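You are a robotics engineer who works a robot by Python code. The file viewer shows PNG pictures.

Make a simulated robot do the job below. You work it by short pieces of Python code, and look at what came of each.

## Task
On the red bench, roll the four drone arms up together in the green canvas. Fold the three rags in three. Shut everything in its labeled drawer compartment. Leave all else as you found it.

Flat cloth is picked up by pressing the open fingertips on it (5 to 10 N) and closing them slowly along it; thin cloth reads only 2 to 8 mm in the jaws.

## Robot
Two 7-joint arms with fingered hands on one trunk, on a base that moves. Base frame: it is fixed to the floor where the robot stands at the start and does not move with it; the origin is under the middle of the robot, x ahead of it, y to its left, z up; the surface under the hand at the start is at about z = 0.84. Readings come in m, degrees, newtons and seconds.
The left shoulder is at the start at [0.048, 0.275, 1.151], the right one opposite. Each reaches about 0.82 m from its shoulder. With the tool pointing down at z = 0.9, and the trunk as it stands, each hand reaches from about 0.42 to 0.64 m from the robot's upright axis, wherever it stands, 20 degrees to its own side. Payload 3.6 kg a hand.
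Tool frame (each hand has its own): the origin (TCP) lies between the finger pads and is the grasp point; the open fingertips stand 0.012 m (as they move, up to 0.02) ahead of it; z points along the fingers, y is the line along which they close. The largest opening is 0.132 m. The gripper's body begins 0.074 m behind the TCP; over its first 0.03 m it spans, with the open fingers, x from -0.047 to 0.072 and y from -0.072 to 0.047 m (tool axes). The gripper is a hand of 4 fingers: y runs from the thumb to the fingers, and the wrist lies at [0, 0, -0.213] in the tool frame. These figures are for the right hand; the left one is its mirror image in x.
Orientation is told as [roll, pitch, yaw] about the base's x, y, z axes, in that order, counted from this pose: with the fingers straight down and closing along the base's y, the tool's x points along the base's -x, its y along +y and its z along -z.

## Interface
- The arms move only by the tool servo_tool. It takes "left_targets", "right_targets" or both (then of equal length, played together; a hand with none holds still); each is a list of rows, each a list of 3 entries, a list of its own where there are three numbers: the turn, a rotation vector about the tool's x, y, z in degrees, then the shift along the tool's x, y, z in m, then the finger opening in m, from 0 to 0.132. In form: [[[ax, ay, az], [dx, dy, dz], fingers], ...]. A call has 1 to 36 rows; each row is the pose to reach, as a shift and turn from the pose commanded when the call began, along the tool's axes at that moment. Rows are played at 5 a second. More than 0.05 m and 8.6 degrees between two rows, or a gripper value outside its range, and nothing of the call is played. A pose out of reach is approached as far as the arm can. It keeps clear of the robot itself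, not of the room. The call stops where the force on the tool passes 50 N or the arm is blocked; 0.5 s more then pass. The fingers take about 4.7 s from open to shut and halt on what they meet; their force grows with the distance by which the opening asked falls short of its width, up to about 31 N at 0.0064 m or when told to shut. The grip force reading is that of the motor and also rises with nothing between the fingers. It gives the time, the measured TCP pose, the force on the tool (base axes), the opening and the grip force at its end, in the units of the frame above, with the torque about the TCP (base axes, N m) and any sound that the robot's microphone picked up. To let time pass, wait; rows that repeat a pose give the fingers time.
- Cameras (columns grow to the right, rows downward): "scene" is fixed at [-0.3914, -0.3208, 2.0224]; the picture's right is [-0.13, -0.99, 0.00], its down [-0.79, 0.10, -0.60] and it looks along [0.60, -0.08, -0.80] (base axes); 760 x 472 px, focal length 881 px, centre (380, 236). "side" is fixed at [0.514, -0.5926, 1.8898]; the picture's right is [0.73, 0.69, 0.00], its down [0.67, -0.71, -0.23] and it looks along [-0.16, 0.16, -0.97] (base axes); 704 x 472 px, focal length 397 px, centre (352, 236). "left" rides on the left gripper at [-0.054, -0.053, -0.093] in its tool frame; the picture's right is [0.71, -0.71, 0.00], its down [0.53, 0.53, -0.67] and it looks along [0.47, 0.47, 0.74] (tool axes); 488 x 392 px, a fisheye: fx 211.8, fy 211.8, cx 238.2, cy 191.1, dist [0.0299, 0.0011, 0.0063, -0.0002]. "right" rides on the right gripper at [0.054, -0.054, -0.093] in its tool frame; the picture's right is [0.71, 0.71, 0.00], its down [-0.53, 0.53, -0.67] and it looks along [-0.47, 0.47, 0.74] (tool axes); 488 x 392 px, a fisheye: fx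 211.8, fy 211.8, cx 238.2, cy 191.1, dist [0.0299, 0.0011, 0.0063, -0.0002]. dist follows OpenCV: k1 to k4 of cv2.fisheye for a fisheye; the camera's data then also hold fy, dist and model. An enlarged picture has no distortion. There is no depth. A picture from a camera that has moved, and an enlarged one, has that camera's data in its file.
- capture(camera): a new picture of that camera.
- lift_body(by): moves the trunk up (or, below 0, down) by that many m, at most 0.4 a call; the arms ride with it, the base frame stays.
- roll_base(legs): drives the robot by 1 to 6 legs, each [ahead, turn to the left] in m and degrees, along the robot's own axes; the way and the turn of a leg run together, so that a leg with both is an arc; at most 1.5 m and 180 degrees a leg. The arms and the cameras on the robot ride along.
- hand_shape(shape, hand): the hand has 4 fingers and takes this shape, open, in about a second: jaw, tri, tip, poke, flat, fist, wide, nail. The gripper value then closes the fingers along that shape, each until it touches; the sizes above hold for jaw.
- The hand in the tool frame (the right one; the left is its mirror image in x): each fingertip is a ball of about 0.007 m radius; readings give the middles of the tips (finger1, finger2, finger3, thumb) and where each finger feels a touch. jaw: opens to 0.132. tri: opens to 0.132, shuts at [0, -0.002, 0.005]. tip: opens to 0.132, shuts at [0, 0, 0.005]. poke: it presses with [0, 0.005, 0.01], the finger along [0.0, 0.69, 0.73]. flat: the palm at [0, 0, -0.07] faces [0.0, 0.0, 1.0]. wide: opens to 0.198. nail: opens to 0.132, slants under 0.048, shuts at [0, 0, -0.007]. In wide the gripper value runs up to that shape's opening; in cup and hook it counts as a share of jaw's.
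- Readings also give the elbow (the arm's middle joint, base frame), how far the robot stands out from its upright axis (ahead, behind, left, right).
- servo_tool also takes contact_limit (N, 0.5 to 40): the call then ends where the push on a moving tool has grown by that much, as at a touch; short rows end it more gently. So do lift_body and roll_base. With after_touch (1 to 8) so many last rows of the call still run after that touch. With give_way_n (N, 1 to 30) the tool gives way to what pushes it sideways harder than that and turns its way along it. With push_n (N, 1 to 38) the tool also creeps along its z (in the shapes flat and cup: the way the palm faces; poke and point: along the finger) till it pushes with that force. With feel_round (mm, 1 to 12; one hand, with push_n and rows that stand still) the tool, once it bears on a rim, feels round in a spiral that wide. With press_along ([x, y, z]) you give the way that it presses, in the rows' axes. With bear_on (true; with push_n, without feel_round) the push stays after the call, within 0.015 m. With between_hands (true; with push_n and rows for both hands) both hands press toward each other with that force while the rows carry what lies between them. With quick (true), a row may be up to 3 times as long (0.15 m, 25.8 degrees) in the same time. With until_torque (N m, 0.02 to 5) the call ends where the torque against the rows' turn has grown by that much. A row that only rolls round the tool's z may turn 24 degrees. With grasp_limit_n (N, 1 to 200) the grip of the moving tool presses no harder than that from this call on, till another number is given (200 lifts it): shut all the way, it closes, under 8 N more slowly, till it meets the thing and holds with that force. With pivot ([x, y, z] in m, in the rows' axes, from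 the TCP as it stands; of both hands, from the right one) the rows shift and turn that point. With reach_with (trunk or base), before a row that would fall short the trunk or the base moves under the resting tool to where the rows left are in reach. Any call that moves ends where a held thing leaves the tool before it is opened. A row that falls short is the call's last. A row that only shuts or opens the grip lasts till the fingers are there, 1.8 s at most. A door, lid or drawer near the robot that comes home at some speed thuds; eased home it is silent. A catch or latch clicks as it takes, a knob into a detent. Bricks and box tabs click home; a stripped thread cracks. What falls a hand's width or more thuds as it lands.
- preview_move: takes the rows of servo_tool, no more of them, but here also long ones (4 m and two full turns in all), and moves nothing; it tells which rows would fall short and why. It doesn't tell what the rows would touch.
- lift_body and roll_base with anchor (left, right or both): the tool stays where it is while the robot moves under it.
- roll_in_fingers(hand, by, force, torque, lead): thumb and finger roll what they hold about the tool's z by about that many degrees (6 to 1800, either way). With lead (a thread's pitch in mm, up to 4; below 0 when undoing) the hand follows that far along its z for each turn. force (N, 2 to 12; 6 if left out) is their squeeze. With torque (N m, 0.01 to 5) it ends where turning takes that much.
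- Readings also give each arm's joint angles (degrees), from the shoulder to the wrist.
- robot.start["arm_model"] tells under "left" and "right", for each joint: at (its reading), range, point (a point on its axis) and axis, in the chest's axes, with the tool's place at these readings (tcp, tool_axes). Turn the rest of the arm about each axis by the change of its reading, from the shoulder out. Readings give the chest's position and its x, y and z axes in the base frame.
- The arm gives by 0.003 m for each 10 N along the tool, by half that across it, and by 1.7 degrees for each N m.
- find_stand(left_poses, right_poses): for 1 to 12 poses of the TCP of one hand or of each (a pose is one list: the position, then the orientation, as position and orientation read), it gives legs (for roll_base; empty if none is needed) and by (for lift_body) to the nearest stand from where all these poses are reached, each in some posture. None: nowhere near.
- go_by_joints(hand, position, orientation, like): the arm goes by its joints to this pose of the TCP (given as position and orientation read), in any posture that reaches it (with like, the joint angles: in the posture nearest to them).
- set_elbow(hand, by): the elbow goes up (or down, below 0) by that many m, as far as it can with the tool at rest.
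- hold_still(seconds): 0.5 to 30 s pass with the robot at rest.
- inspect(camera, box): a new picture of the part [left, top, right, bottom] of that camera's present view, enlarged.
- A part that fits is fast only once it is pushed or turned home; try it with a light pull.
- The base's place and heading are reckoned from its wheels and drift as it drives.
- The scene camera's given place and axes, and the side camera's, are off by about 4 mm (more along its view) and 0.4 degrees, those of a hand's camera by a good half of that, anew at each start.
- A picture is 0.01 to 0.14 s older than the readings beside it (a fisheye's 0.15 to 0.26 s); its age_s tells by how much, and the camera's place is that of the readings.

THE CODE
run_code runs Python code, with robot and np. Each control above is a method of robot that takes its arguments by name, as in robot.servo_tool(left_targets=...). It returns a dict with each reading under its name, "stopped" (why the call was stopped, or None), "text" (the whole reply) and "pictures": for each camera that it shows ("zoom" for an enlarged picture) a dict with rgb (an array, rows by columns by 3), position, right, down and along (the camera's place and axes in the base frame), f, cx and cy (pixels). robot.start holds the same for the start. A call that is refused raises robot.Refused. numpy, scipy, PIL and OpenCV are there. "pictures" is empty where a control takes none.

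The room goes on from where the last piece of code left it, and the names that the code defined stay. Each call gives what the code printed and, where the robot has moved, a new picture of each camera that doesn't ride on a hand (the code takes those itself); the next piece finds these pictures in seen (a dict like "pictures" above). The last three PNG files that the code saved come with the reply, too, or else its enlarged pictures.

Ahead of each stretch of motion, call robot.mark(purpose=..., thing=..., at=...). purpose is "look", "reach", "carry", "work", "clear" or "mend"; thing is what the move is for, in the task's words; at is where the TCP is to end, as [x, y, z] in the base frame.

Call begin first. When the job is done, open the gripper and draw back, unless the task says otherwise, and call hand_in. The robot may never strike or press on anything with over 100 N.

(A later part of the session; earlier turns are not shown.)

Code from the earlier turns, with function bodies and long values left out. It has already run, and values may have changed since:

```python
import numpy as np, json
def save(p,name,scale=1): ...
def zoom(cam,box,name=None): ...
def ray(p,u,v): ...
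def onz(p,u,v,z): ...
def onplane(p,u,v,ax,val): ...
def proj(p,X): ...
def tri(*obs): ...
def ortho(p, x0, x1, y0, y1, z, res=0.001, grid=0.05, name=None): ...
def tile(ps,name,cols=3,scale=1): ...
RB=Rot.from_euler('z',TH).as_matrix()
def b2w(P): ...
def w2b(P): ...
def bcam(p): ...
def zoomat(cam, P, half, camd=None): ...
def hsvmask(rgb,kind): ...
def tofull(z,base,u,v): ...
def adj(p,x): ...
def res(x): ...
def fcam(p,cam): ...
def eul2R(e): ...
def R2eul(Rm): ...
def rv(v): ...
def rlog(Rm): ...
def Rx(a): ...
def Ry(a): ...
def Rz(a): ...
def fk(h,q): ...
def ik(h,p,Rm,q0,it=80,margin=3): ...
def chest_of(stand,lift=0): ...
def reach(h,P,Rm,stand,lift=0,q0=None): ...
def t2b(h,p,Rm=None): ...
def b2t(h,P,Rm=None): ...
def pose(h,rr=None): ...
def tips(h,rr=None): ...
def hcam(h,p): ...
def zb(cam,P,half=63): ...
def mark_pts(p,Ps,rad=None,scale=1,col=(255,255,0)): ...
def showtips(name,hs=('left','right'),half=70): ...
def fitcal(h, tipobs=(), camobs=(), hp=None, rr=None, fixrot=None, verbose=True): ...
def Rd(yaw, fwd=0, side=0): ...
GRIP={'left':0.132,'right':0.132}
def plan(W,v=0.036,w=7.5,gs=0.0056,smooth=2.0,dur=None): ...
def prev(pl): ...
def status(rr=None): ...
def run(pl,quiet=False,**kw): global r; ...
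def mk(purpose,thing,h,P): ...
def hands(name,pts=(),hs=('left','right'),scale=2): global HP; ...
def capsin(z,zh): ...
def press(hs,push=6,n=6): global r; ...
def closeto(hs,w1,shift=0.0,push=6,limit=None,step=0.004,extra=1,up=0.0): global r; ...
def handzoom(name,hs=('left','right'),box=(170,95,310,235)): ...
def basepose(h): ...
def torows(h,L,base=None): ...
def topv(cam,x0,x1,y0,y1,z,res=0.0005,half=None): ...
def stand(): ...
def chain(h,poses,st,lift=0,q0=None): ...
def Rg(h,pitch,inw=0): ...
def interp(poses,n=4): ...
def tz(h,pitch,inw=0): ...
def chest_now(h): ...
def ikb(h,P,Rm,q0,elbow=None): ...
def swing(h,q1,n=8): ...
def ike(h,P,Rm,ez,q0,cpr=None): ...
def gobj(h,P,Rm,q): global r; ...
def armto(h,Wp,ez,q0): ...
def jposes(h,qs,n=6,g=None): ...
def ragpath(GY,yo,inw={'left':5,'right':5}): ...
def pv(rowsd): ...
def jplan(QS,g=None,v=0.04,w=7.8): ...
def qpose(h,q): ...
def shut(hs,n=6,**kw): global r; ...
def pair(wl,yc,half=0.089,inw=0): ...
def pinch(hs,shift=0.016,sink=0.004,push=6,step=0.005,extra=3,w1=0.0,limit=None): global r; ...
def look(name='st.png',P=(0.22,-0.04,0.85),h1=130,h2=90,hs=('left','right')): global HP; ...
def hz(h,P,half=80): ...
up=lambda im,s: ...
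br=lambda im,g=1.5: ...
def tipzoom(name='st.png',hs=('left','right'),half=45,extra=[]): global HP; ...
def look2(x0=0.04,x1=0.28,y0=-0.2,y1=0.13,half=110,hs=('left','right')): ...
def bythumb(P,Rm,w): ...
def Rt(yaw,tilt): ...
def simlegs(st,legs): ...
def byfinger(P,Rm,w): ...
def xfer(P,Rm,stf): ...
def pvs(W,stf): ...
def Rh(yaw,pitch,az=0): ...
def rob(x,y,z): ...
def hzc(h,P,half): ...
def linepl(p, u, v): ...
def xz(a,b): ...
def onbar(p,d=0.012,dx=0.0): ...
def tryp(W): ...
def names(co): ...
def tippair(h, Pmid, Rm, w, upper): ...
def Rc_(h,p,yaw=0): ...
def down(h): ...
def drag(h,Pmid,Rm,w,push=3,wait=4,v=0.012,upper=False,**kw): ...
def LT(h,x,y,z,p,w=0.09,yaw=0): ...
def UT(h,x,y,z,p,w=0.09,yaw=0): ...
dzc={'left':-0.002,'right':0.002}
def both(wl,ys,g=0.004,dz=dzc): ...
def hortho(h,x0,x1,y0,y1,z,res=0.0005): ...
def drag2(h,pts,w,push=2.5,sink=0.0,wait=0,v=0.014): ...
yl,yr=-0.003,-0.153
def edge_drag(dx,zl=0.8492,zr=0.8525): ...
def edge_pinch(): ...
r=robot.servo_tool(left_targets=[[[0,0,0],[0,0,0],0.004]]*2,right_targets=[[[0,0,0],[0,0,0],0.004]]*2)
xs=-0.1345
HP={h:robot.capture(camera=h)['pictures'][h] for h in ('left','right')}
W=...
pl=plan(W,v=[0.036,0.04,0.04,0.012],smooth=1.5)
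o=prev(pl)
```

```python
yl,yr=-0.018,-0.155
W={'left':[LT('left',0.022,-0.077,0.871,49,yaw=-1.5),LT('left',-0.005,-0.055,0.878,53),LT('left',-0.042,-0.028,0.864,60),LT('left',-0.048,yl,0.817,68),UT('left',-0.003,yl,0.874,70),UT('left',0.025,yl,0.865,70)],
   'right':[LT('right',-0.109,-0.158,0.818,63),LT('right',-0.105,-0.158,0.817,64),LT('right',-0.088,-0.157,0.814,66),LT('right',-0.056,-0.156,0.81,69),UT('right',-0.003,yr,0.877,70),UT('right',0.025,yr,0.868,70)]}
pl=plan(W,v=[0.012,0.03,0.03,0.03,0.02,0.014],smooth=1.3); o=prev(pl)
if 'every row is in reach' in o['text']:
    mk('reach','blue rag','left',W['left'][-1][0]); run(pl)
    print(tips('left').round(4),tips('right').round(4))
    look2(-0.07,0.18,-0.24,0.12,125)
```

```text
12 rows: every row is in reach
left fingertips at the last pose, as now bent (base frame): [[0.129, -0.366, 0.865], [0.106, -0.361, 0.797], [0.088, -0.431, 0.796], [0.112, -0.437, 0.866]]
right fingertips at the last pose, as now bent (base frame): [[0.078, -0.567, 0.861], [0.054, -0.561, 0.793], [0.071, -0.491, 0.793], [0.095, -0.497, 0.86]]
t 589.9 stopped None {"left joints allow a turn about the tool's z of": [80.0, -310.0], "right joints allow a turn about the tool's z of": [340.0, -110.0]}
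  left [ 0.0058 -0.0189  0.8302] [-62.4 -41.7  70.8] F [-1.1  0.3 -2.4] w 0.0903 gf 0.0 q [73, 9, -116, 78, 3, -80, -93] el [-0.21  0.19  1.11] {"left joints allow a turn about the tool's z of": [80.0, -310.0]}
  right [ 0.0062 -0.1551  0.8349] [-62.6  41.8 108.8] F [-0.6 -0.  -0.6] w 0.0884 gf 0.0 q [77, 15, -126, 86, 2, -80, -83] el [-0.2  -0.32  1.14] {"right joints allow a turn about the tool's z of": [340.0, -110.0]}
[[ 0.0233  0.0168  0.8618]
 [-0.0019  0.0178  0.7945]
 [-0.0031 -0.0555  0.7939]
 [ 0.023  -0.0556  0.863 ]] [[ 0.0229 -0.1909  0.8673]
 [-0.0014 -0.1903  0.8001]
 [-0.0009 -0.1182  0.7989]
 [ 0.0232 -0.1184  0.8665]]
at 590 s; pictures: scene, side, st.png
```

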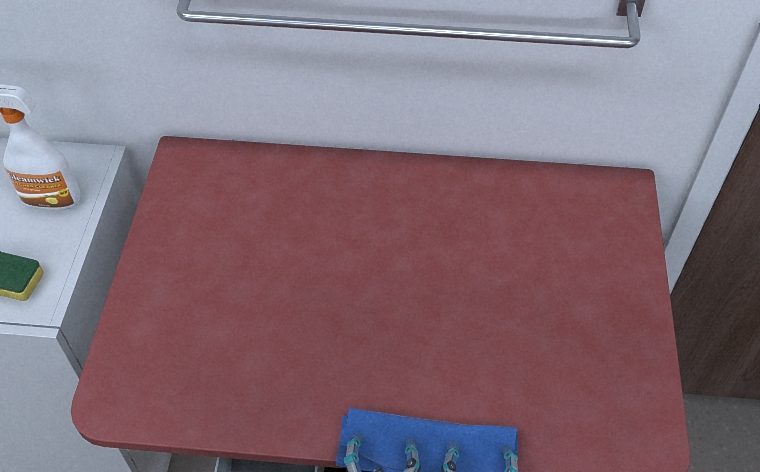

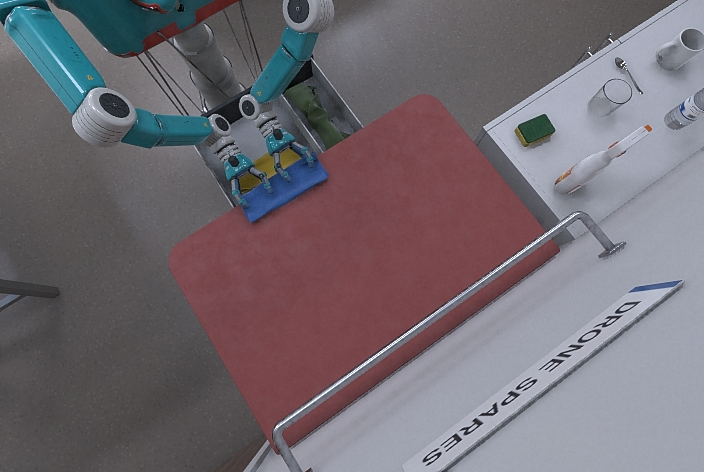

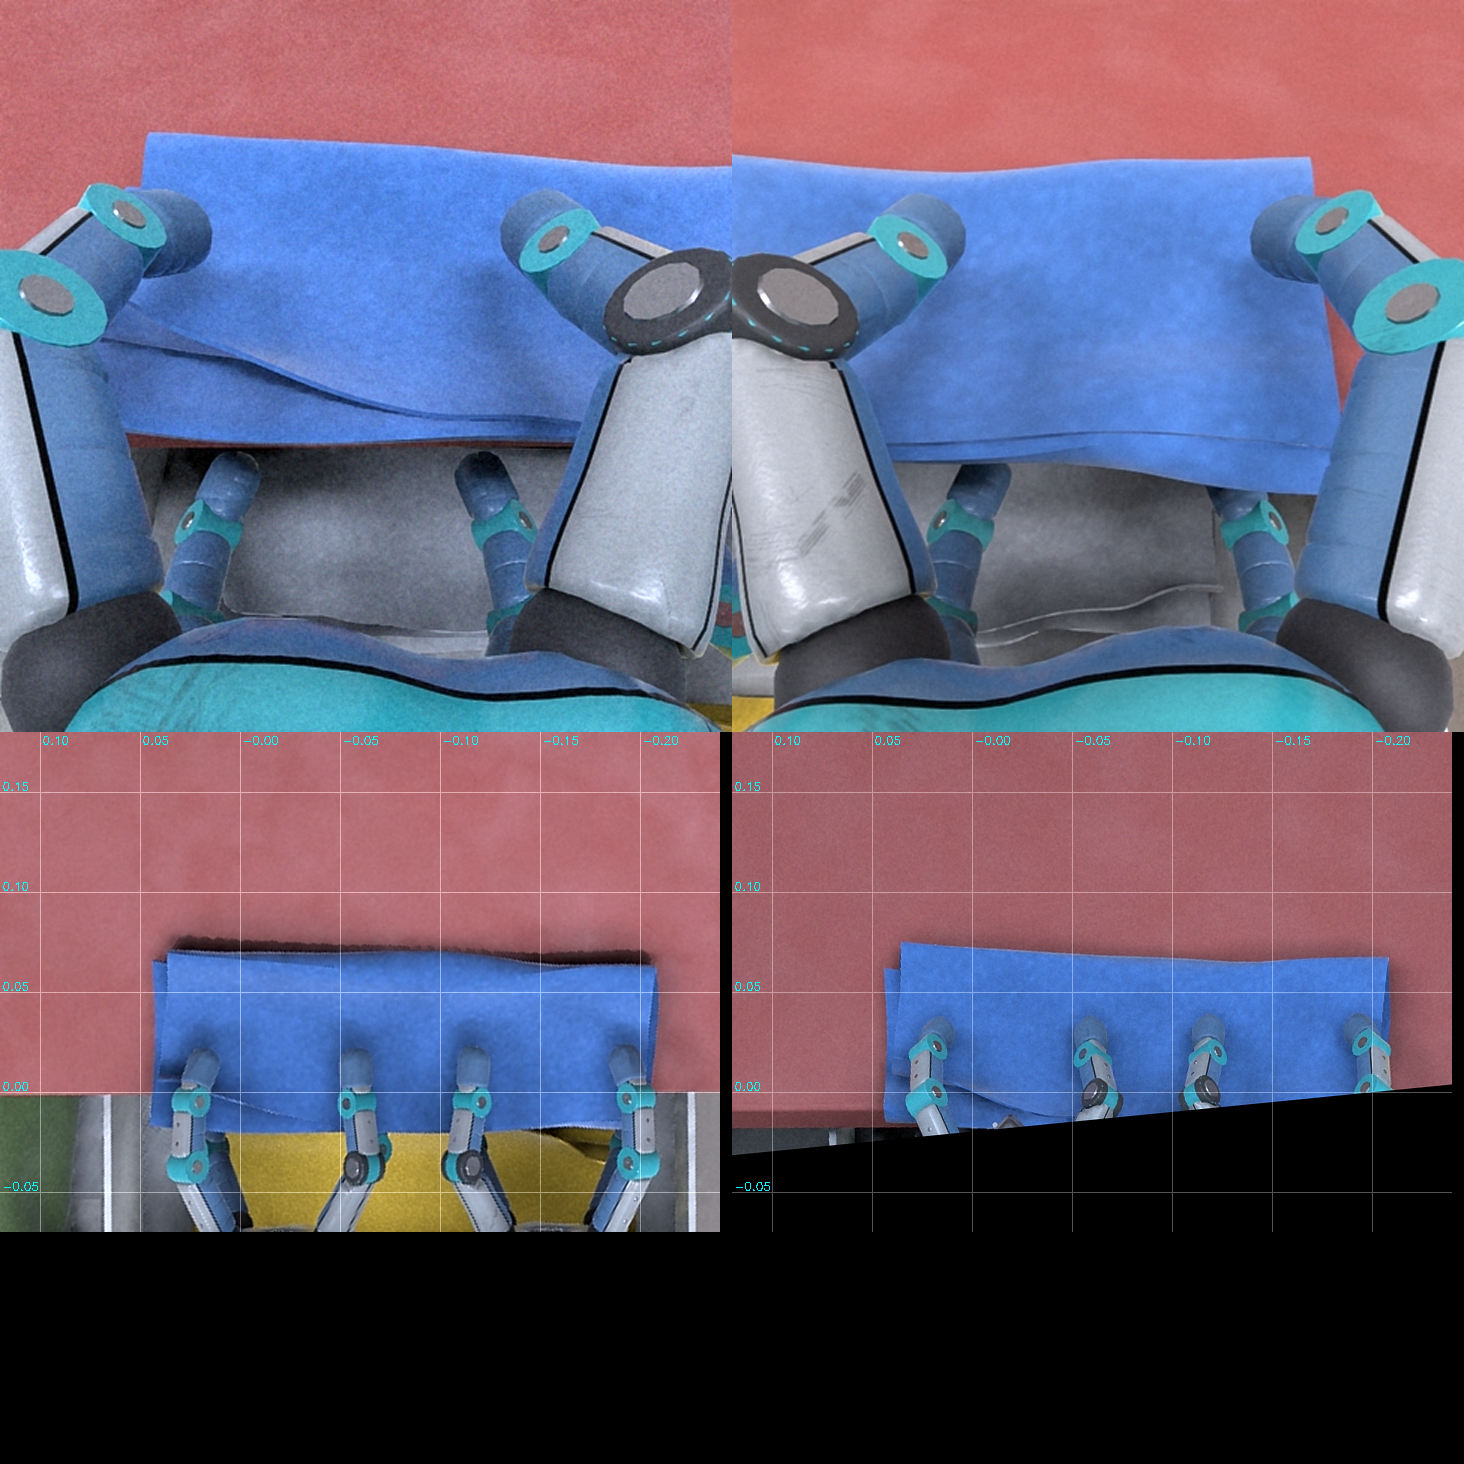

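```python
F0={h:np.array(r[h+'_wrist_force'])@RB for h in ('left','right')}
GRIP['left']=0.091; GRIP['right']=0.09
mk('work','blue rag','left',pose('left')[0]+[-0.021,0,-0.013])
edge_drag(0.021,zl=0.8488,zr=0.8532)
look2(-0.07,0.18,-0.24,0.12,125)
```

```text
t 592.2 stopped None {"left joints allow a turn about the tool's z of": [80.0, -320.0], "right joints allow a turn about the tool's z of": [340.0, -110.0]}
  left [-0.0144 -0.0186  0.8172] [-62.4 -41.8  70.8] F [-1.2  0.  -2.6] w 0.0903 gf 0.0 q [71, 8, -117, 79, 1, -82, -92] el [-0.21  0.19  1.1 ] {"left joints allow a turn about the tool's z of": [80.0, -320.0]}
  right [-0.0143 -0.1559  0.8212] [-62.6  41.9 108.7] F [-0.3  0.1 -0.4] w 0.0888 gf 0.0 q [75, 14, -127, 87, 1, -83, -82] el [-0.2  -0.32  1.13] {"right joints allow a turn about the tool's z of": [340.0, -110.0]}
[[ 0.0032  0.018   0.8499]
 [-0.0221  0.0181  0.7816]
 [-0.0233 -0.0552  0.7809]
 [ 0.0028 -0.0554  0.8499]] [[ 0.0031 -0.1932  0.8552]
 [-0.0219 -0.1911  0.7865]
 [-0.0213 -0.119   0.7852]
 [ 0.0027 -0.1194  0.8548]] {'left': array([-0.2, -0.2, -0.2]), 'right': array([0.3, 0.2, 0.2])}
at 593 s; pictures: scene, side, st.png
```

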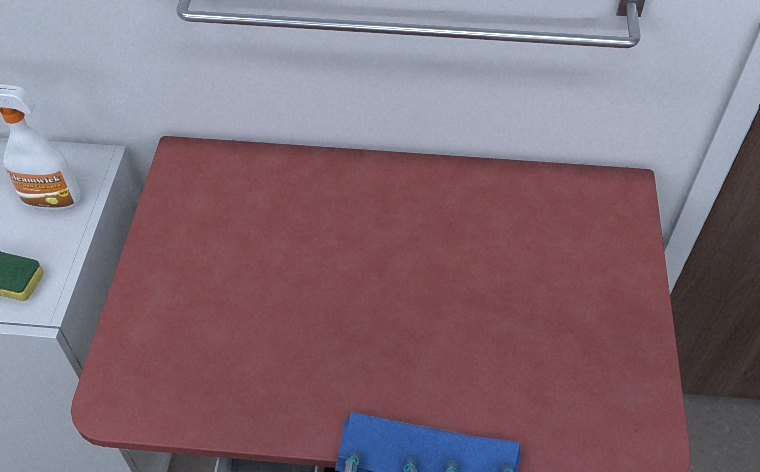

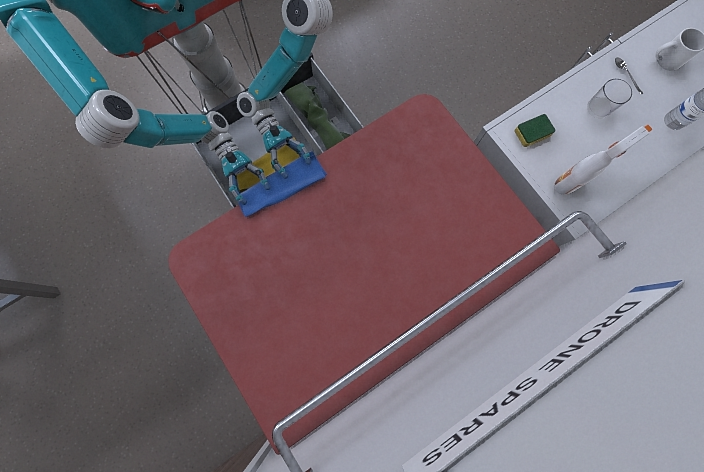

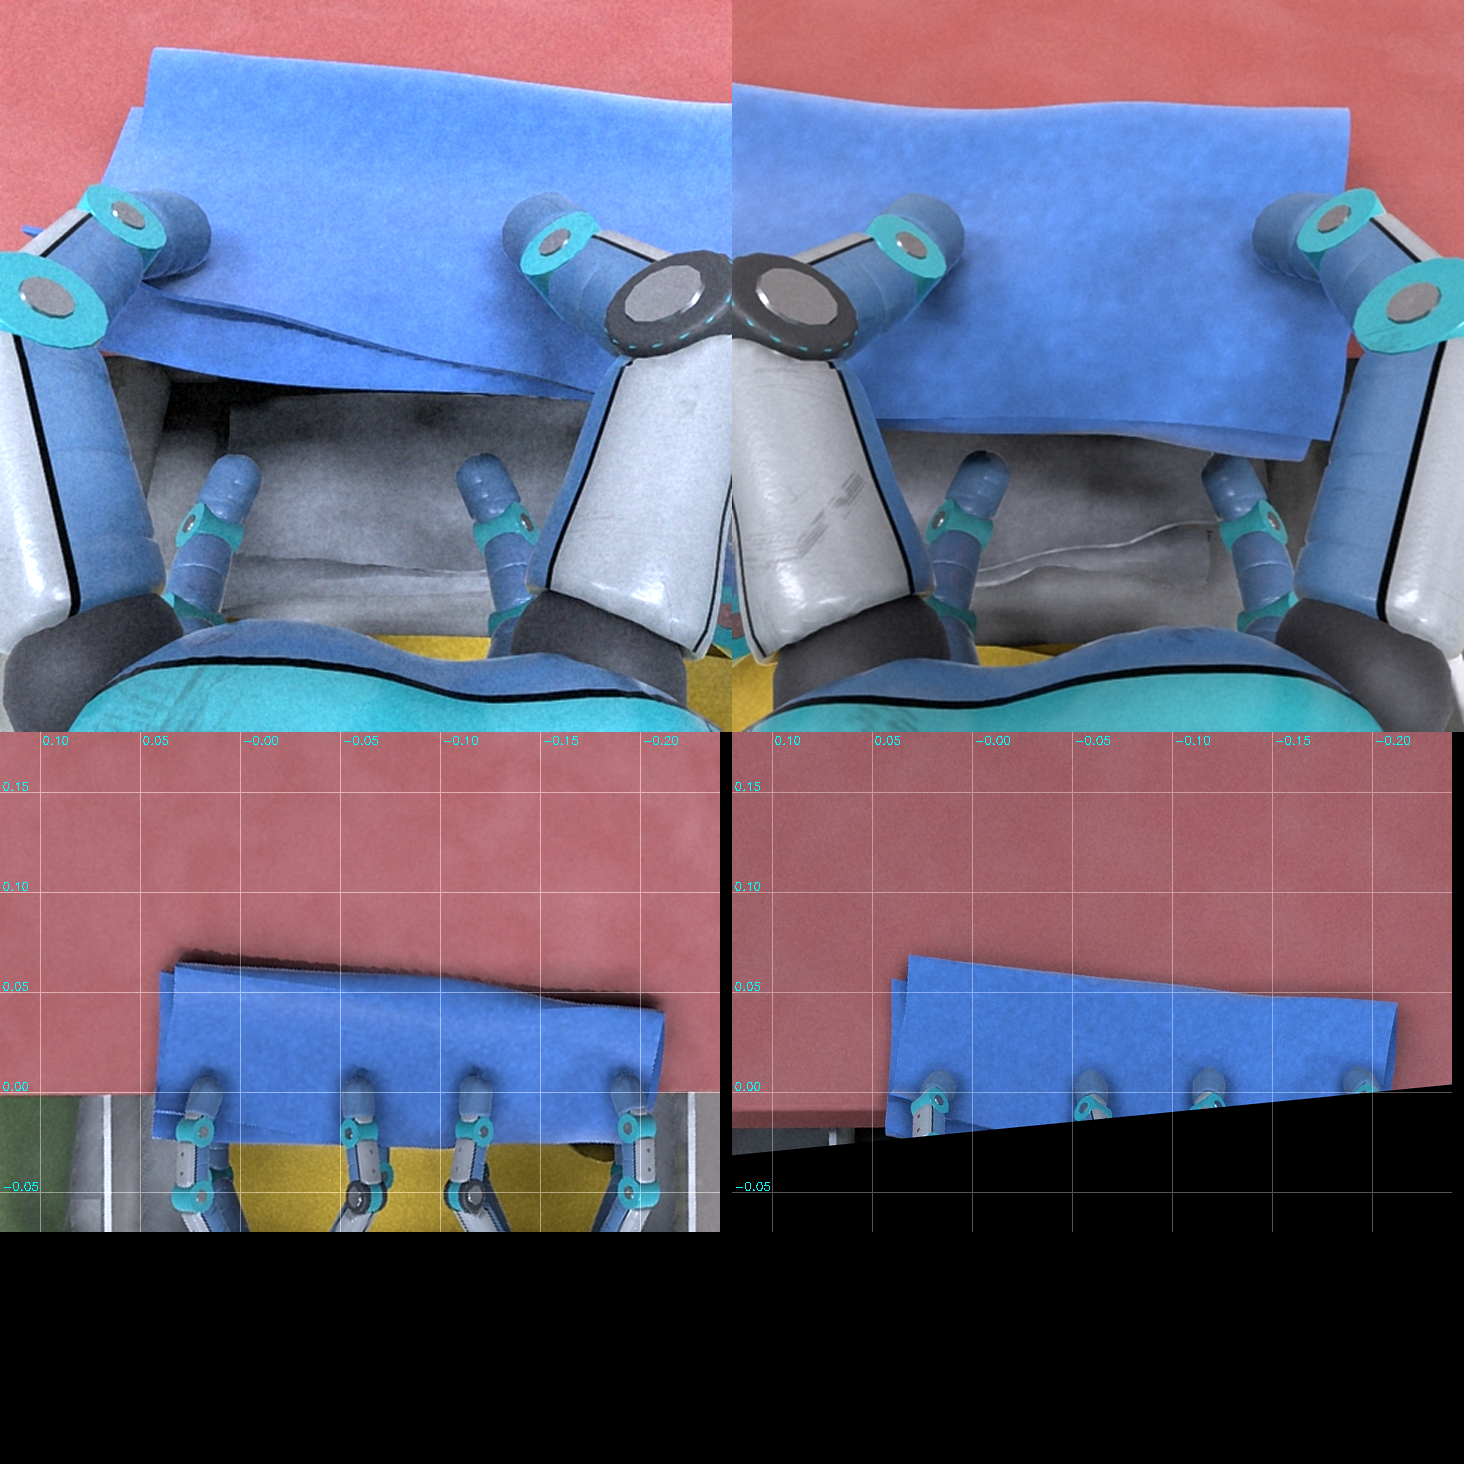

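```python
Pl_=pose('left')[0]
mk('mend','blue rag','left',Pl_+[0,0,-0.003])
pl=plan({'left':[(Pl_+[0.001,0,0.010],None,None),(Pl_+[0.015,0,0.010],None,None),(Pl_+[0.016,0,0.0],None,None)]},v=0.007,smooth=1); run(pl,quiet=True)
P_,R_=pose('left')
pl={'left':[(P_,R_,GRIP['left'])]*5+[(P_+[-0.0145*k/4,0,0],R_,GRIP['left']) for k in (1,2,3,4)]}
run(pl,push_n=1.0,press_along=down('left'))
print(tips('left').round(4),tips('right').round(4),{h:(np.array(r[h+'_wrist_force'])@RB-F0[h]).round(1) for h in F0})
look2(-0.07,0.18,-0.24,0.12,125)
```

```text
t 596.5 stopped None {"left joints allow a turn about the tool's z of": [80.0, -320.0]}
  left [-0.0127 -0.0189  0.8146] [-63.  -41.8  71.3] F [-0.7  0.2  1.7] w 0.091 gf 0.0 q [70, 8, -117, 77, 1, -82, -92] el [-0.21  0.19  1.09] {"left joints allow a turn about the tool's z of": [80.0, -320.0]}
  right [-0.0144 -0.1555  0.8213] [-62.6  41.9 108.8] F [-0.4  0.   0. ] w 0.0892 gf 0.0 q [75, 14, -127, 87, 1, -83, -82] el [-0.2  -0.32  1.13] {}
[[ 0.0041  0.0183  0.8486]
 [-0.0202  0.0178  0.7789]
 [-0.0213 -0.0555  0.7783]
 [ 0.0047 -0.0562  0.8488]] [[ 0.0026 -0.1922  0.8536]
 [-0.0219 -0.1908  0.7866]
 [-0.0214 -0.1186  0.7853]
 [ 0.0026 -0.119   0.8549]] {'left': array([ 0.4, -0.1,  4.1]), 'right': array([0.2, 0. , 0.6])}
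at 597 s; pictures: scene, side, st.png
```

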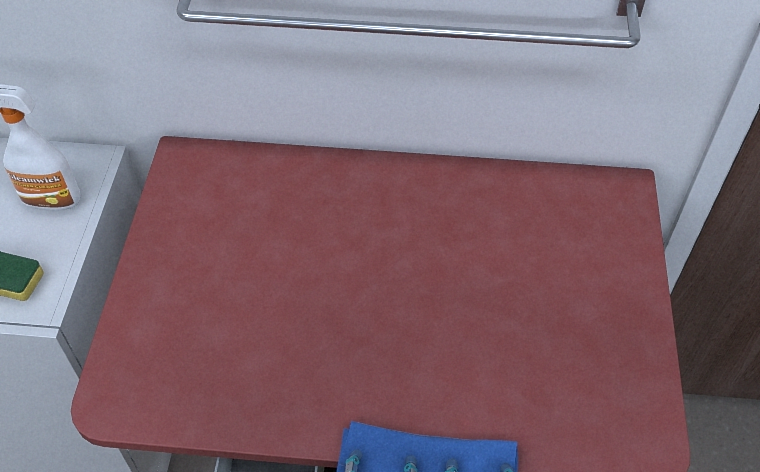

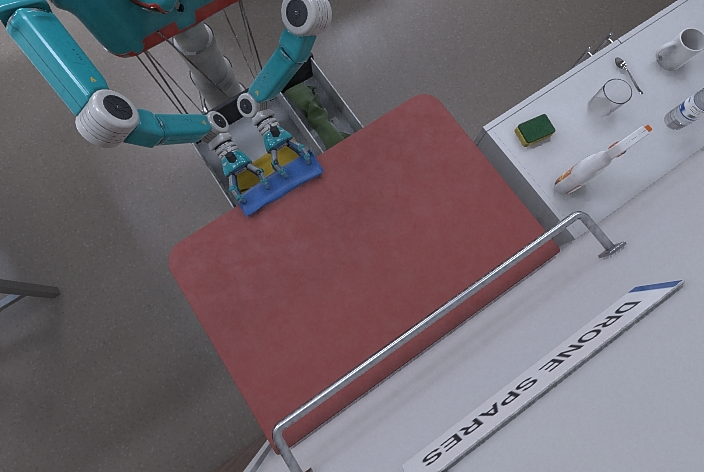

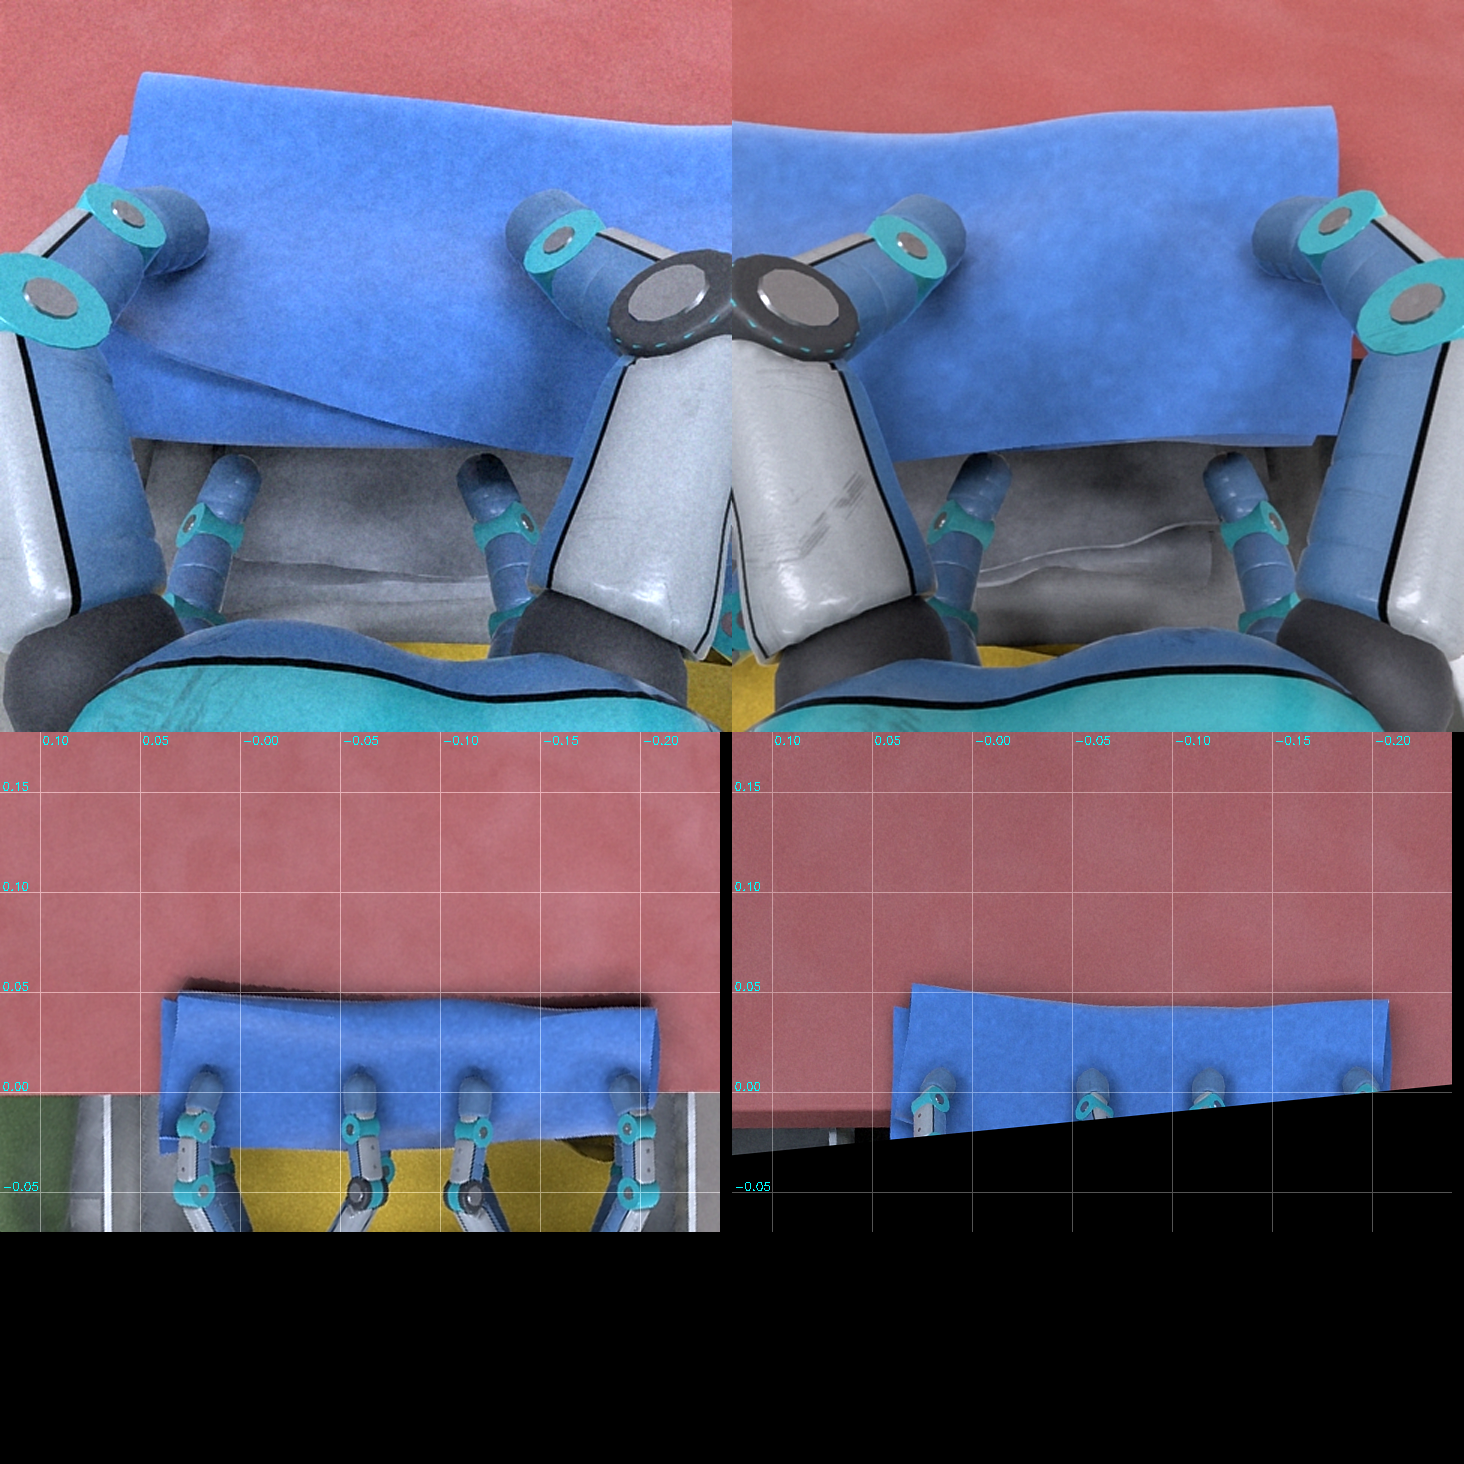

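```python
yl,yr=-0.020,-0.155
W={}
for h,y in (('left',yl),('right',yr)):
    GRIP[h]=0.09
    W[h]=[LT(h,-0.0185,y,0.800+dzc[h],70,0.09),LT(h,-0.0158,y,0.818+dzc[h],70,0.084),LT(h,-0.0175,y,0.831+dzc[h],70,0.073),LT(h,-0.0165,y,0.833+dzc[h],70,0.05),LT(h,-0.016,y,0.834+dzc[h],70,0.012)]
pl=plan(W,v=0.018,smooth=1); o=prev(pl)
if 'every row is in reach' in o['text']:
    mk('reach','blue rag','left',W['left'][-1][0]); run(pl,grasp_limit_n=8); print(tips('left').round(4),tips('right').round(4))
look2(-0.07,0.18,-0.24,0.12,110)
```

```text
17 rows: every row is in reach
left fingertips at the last pose, as now bent (base frame): [[0.106, -0.361, 0.876], [0.08, -0.355, 0.807], [0.063, -0.427, 0.807], [0.088, -0.433, 0.877]]
right fingertips at the last pose, as now bent (base frame): [[0.054, -0.561, 0.873], [0.03, -0.555, 0.804], [0.046, -0.485, 0.804], [0.071, -0.49, 0.873]]
t 601.1 stopped None {"left joints allow a turn about the tool's z of": [80.0, -310.0], "right joints allow a turn about the tool's z of": [350.0, -110.0]}
  left [-0.019  -0.02    0.8428] [-62.9 -41.8  71.1] F [-0.8 -1.2 -0.1] w 0.0148 gf 8.0 q [73, 10, -115, 84, 2, -86, -93] el [-0.2   0.19  1.11] {"left joints allow a turn about the tool's z of": [80.0, -310.0]}
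  right [-0.0189 -0.1546  0.8474] [-62.7  41.3 109.2] F [-0.4  1.7  0.3] w 0.0129 gf 6.9 q [78, 16, -127, 93, 2, -85, -82] el [-0.19 -0.33  1.15] {"right joints allow a turn about the tool's z of": [350.0, -110.0]}
[[-0.013  -0.0131  0.8492]
 [-0.0183 -0.0128  0.8349]
 [-0.0179 -0.0279  0.8343]
 [-0.0122 -0.0281  0.8502]] [[-0.0139 -0.1606  0.8516]
 [-0.0191 -0.1626  0.8393]
 [-0.0175 -0.1464  0.8396]
 [-0.0123 -0.1466  0.8526]]
at 601 s; pictures: scene, side, st.png
```

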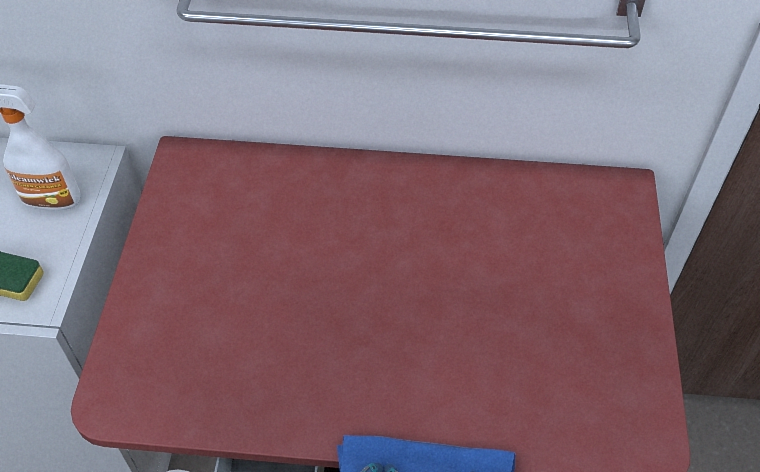

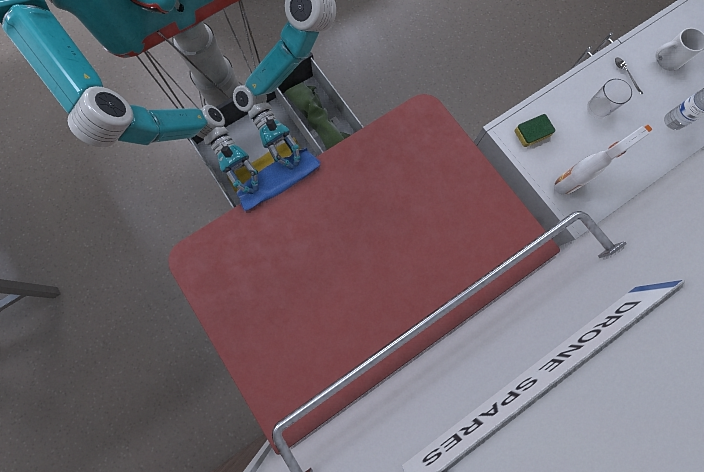

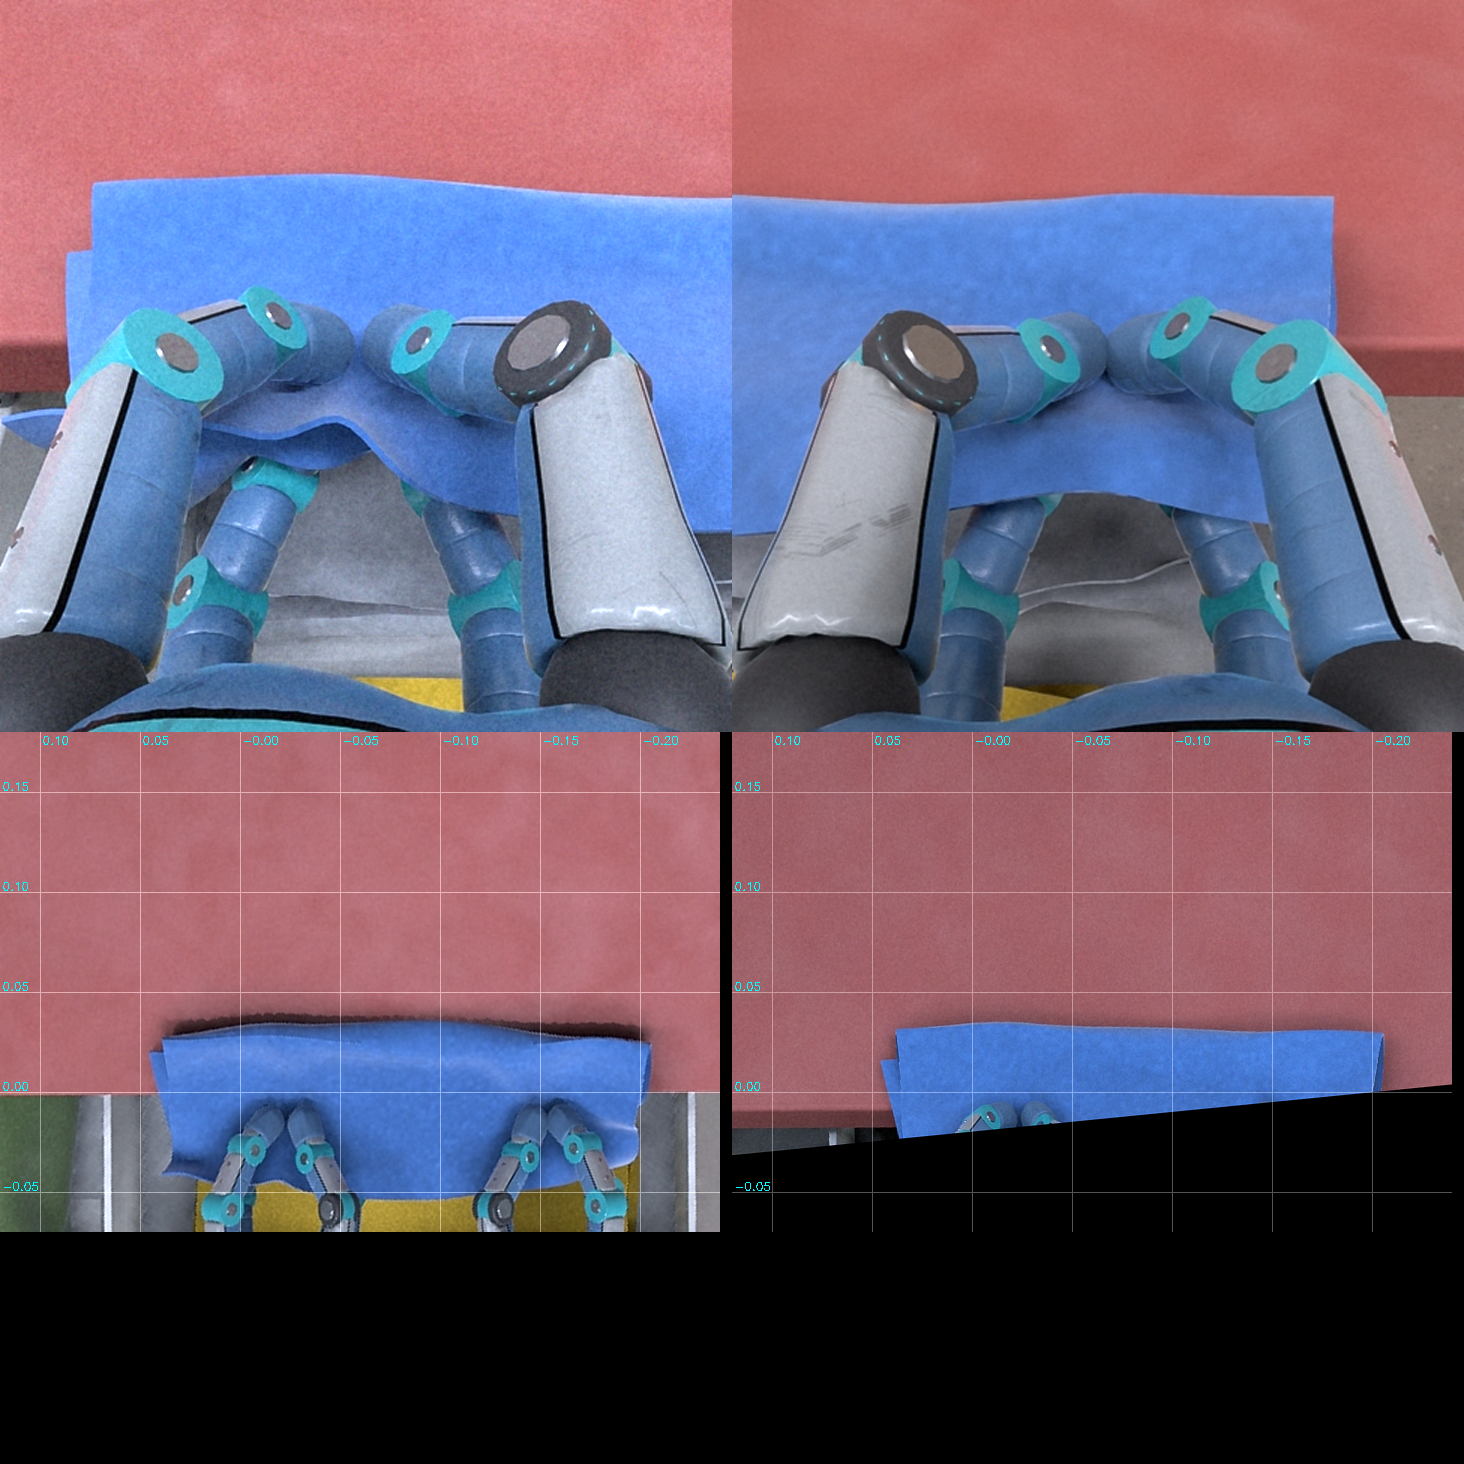

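```python
W=both([(-0.030,0,0.847,70,None),(-0.075,0,0.845,69,None),(-0.14,0.001,0.82,55,None),(-0.172,0.002,0.785,43,None)],(yl,yr))
pl=plan(W,v=[0.01,0.014,0.018,0.014],smooth=2); o=prev(pl)
if 'every row is in reach' in o['text']:
    mk('carry','blue rag','left',[-0.208,yl,0.738]); run(pl)
HP={h:robot.capture(camera=h)['pictures'][h] for h in ('left','right')}
tile([br(up(HP[h]['rgb'],1.6),1.5) for h in HP]+[br(topv('side',-0.33,-0.03,-0.26,0.12,0.745),1.4)],'st.png',2)
```

```text
14 rows: every row is in reach
left fingertips at the last pose, as now bent (base frame): [[-0.059, -0.35, 0.787], [-0.071, -0.348, 0.777], [-0.075, -0.363, 0.776], [-0.063, -0.366, 0.787]]
right fingertips at the last pose, as now bent (base frame): [[-0.098, -0.493, 0.781], [-0.108, -0.492, 0.771], [-0.104, -0.477, 0.771], [-0.094, -0.48, 0.781]]
t 604.4 stopped None {"left joints allow a turn about the tool's z of": [90.0, -260.0], "right joints allow a turn about the tool's z of": [320.0, -70.0]}
  left [-0.1731 -0.0179  0.783 ] [-33.  -28.5  53.9] F [-0.8 -3.1 -1.3] w 0.0141 gf 8.6 q [66, 12, -111, 104, 17, -89, -97] el [-0.22  0.21  1.08] {"left joints allow a turn about the tool's z of": [90.0, -260.0]}
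  right [-0.1719 -0.1527  0.7862] [-33.4  29.  126.1] F [-0.3  2.5 -0.1] w 0.0115 gf 8.0 q [74, 17, -123, 111, 16, -85, -85] el [-0.2  -0.34  1.13] {"right joints allow a turn about the tool's z of": [320.0, -70.0]}
at 604 s; pictures: scene, side, st.png
```

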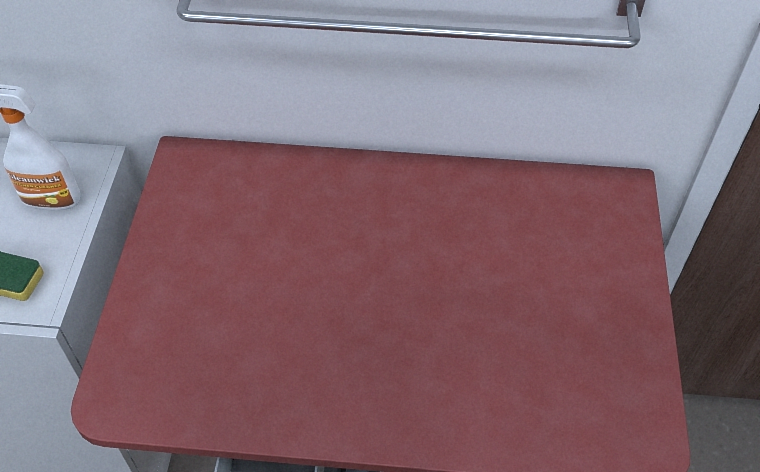

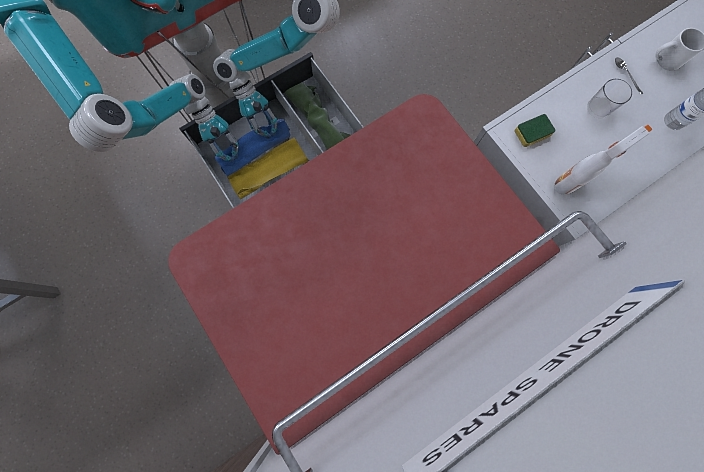

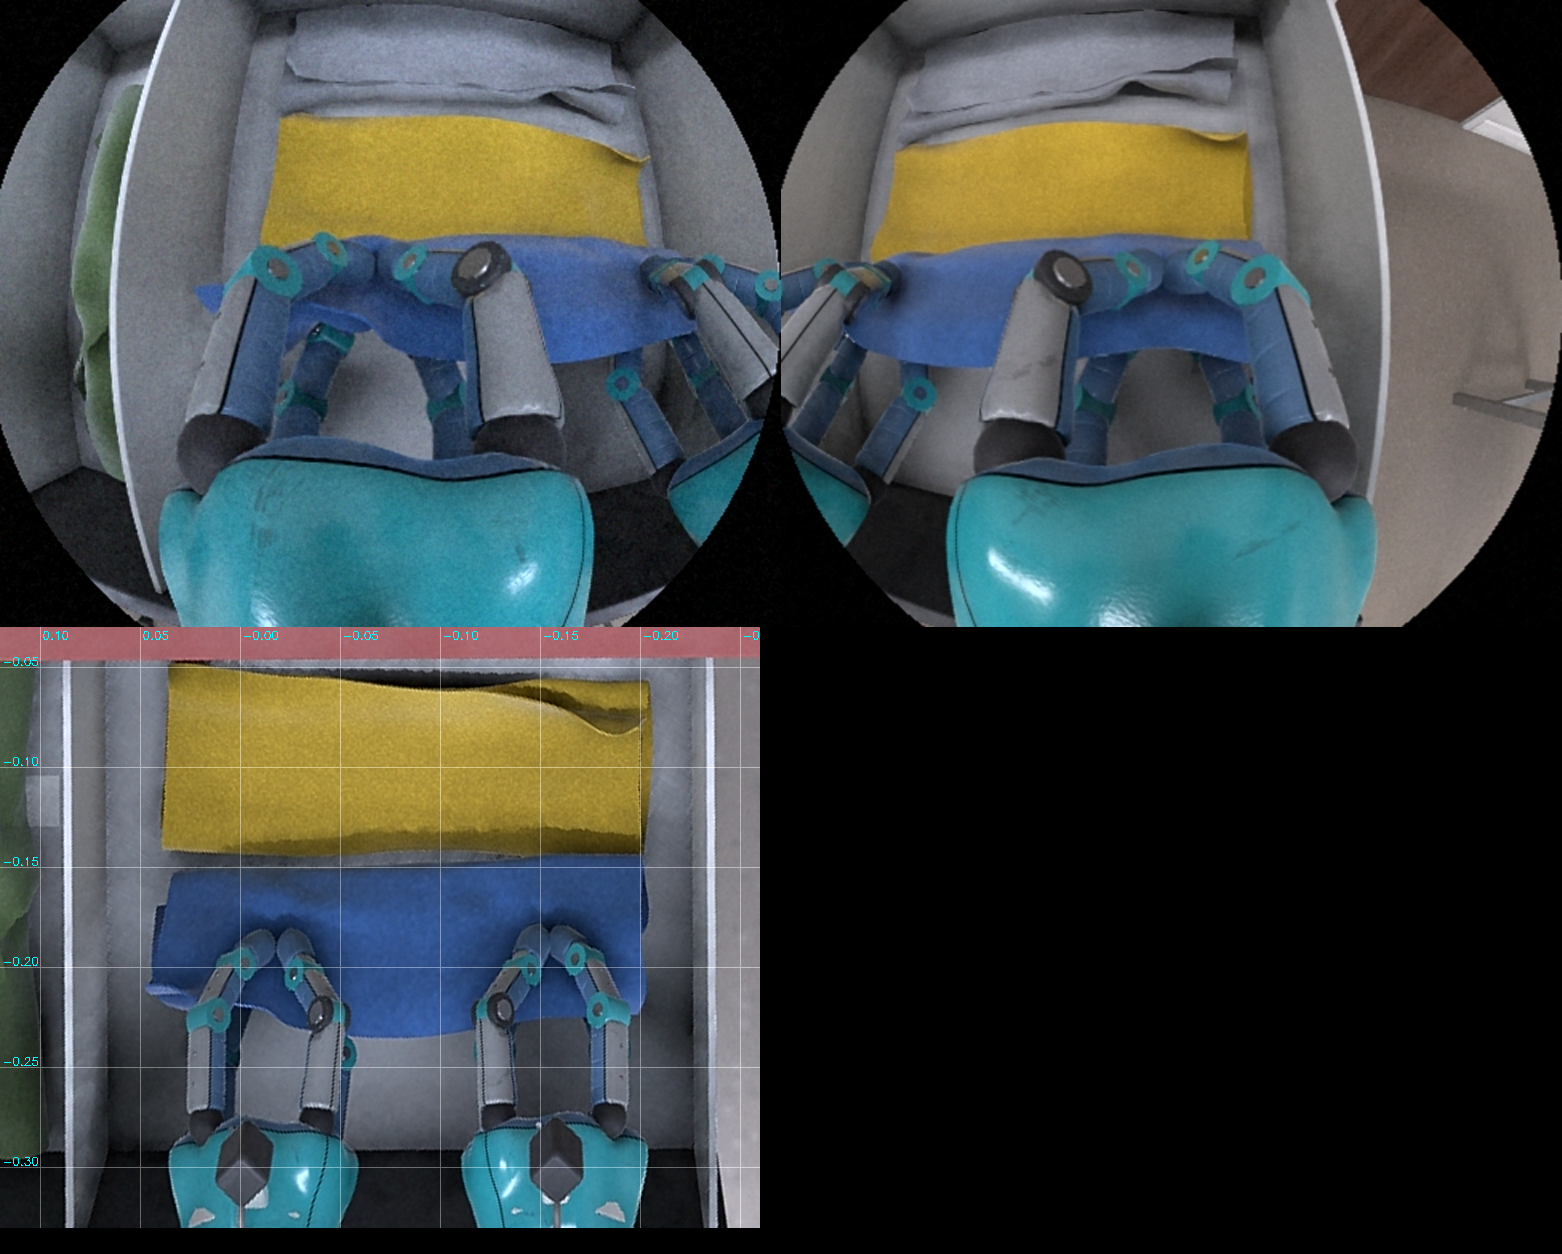

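```python
yl,yr=-0.0195,-0.151
W=both([(-0.183,0,0.765,38,None),(-0.197,0,0.748,32,None),(-0.209,0,0.738,27,None)],(yl,yr))
pl=plan(W,v=0.007,smooth=1.5); o=prev(pl)
if 'every row is in reach' in o['text']:
    run(pl,contact_limit=10)
print(tips('left').round(4),tips('right').round(4))
HP={h:robot.capture(camera=h)['pictures'][h] for h in ('left','right')}
tile([br(up(HP[h]['rgb'],1.6),1.6) for h in HP]+[br(topv('side',-0.36,-0.06,-0.26,0.12,0.725),1.4)],'st.png',2)
```

```text
11 rows: every row is in reach
left fingertips at the last pose, as now bent (base frame): [[-0.095, -0.344, 0.737], [-0.107, -0.341, 0.731], [-0.112, -0.356, 0.73], [-0.098, -0.358, 0.737]]
right fingertips at the last pose, as now bent (base frame): [[-0.134, -0.482, 0.733], [-0.145, -0.481, 0.726], [-0.142, -0.466, 0.725], [-0.13, -0.47, 0.732]]
t 607.5 stopped None {"left joints allow a turn about the tool's z of": [100.0, -250.0], "right joints allow a turn about the tool's z of": [310.0, -80.0]}
  left [-0.2084 -0.0192  0.736 ] [-19.8 -18.8  48.3] F [-0.9 -1.  -0.8] w 0.0141 gf 8.0 q [63, 13, -109, 100, 28, -78, -102] el [-0.22  0.22  1.07] {"left joints allow a turn about the tool's z of": [100.0, -250.0]}
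  right [-0.2083 -0.1515  0.7399] [-19.5  18.9 131.6] F [-0.3  0.4  0. ] w 0.0115 gf 8.2 q [71, 18, -122, 107, 26, -71, -90] el [-0.2  -0.35  1.12] {"right joints allow a turn about the tool's z of": [310.0, -80.0]}
[[-0.2002 -0.0132  0.7358]
 [-0.2125 -0.0117  0.729 ]
 [-0.2133 -0.027   0.7291]
 [-0.2006 -0.0263  0.7361]] [[-0.2019 -0.1576  0.7397]
 [-0.214  -0.1594  0.733 ]
 [-0.2126 -0.1435  0.7331]
 [-0.2014 -0.1454  0.7392]]
at 608 s; pictures: scene, side, st.png
```

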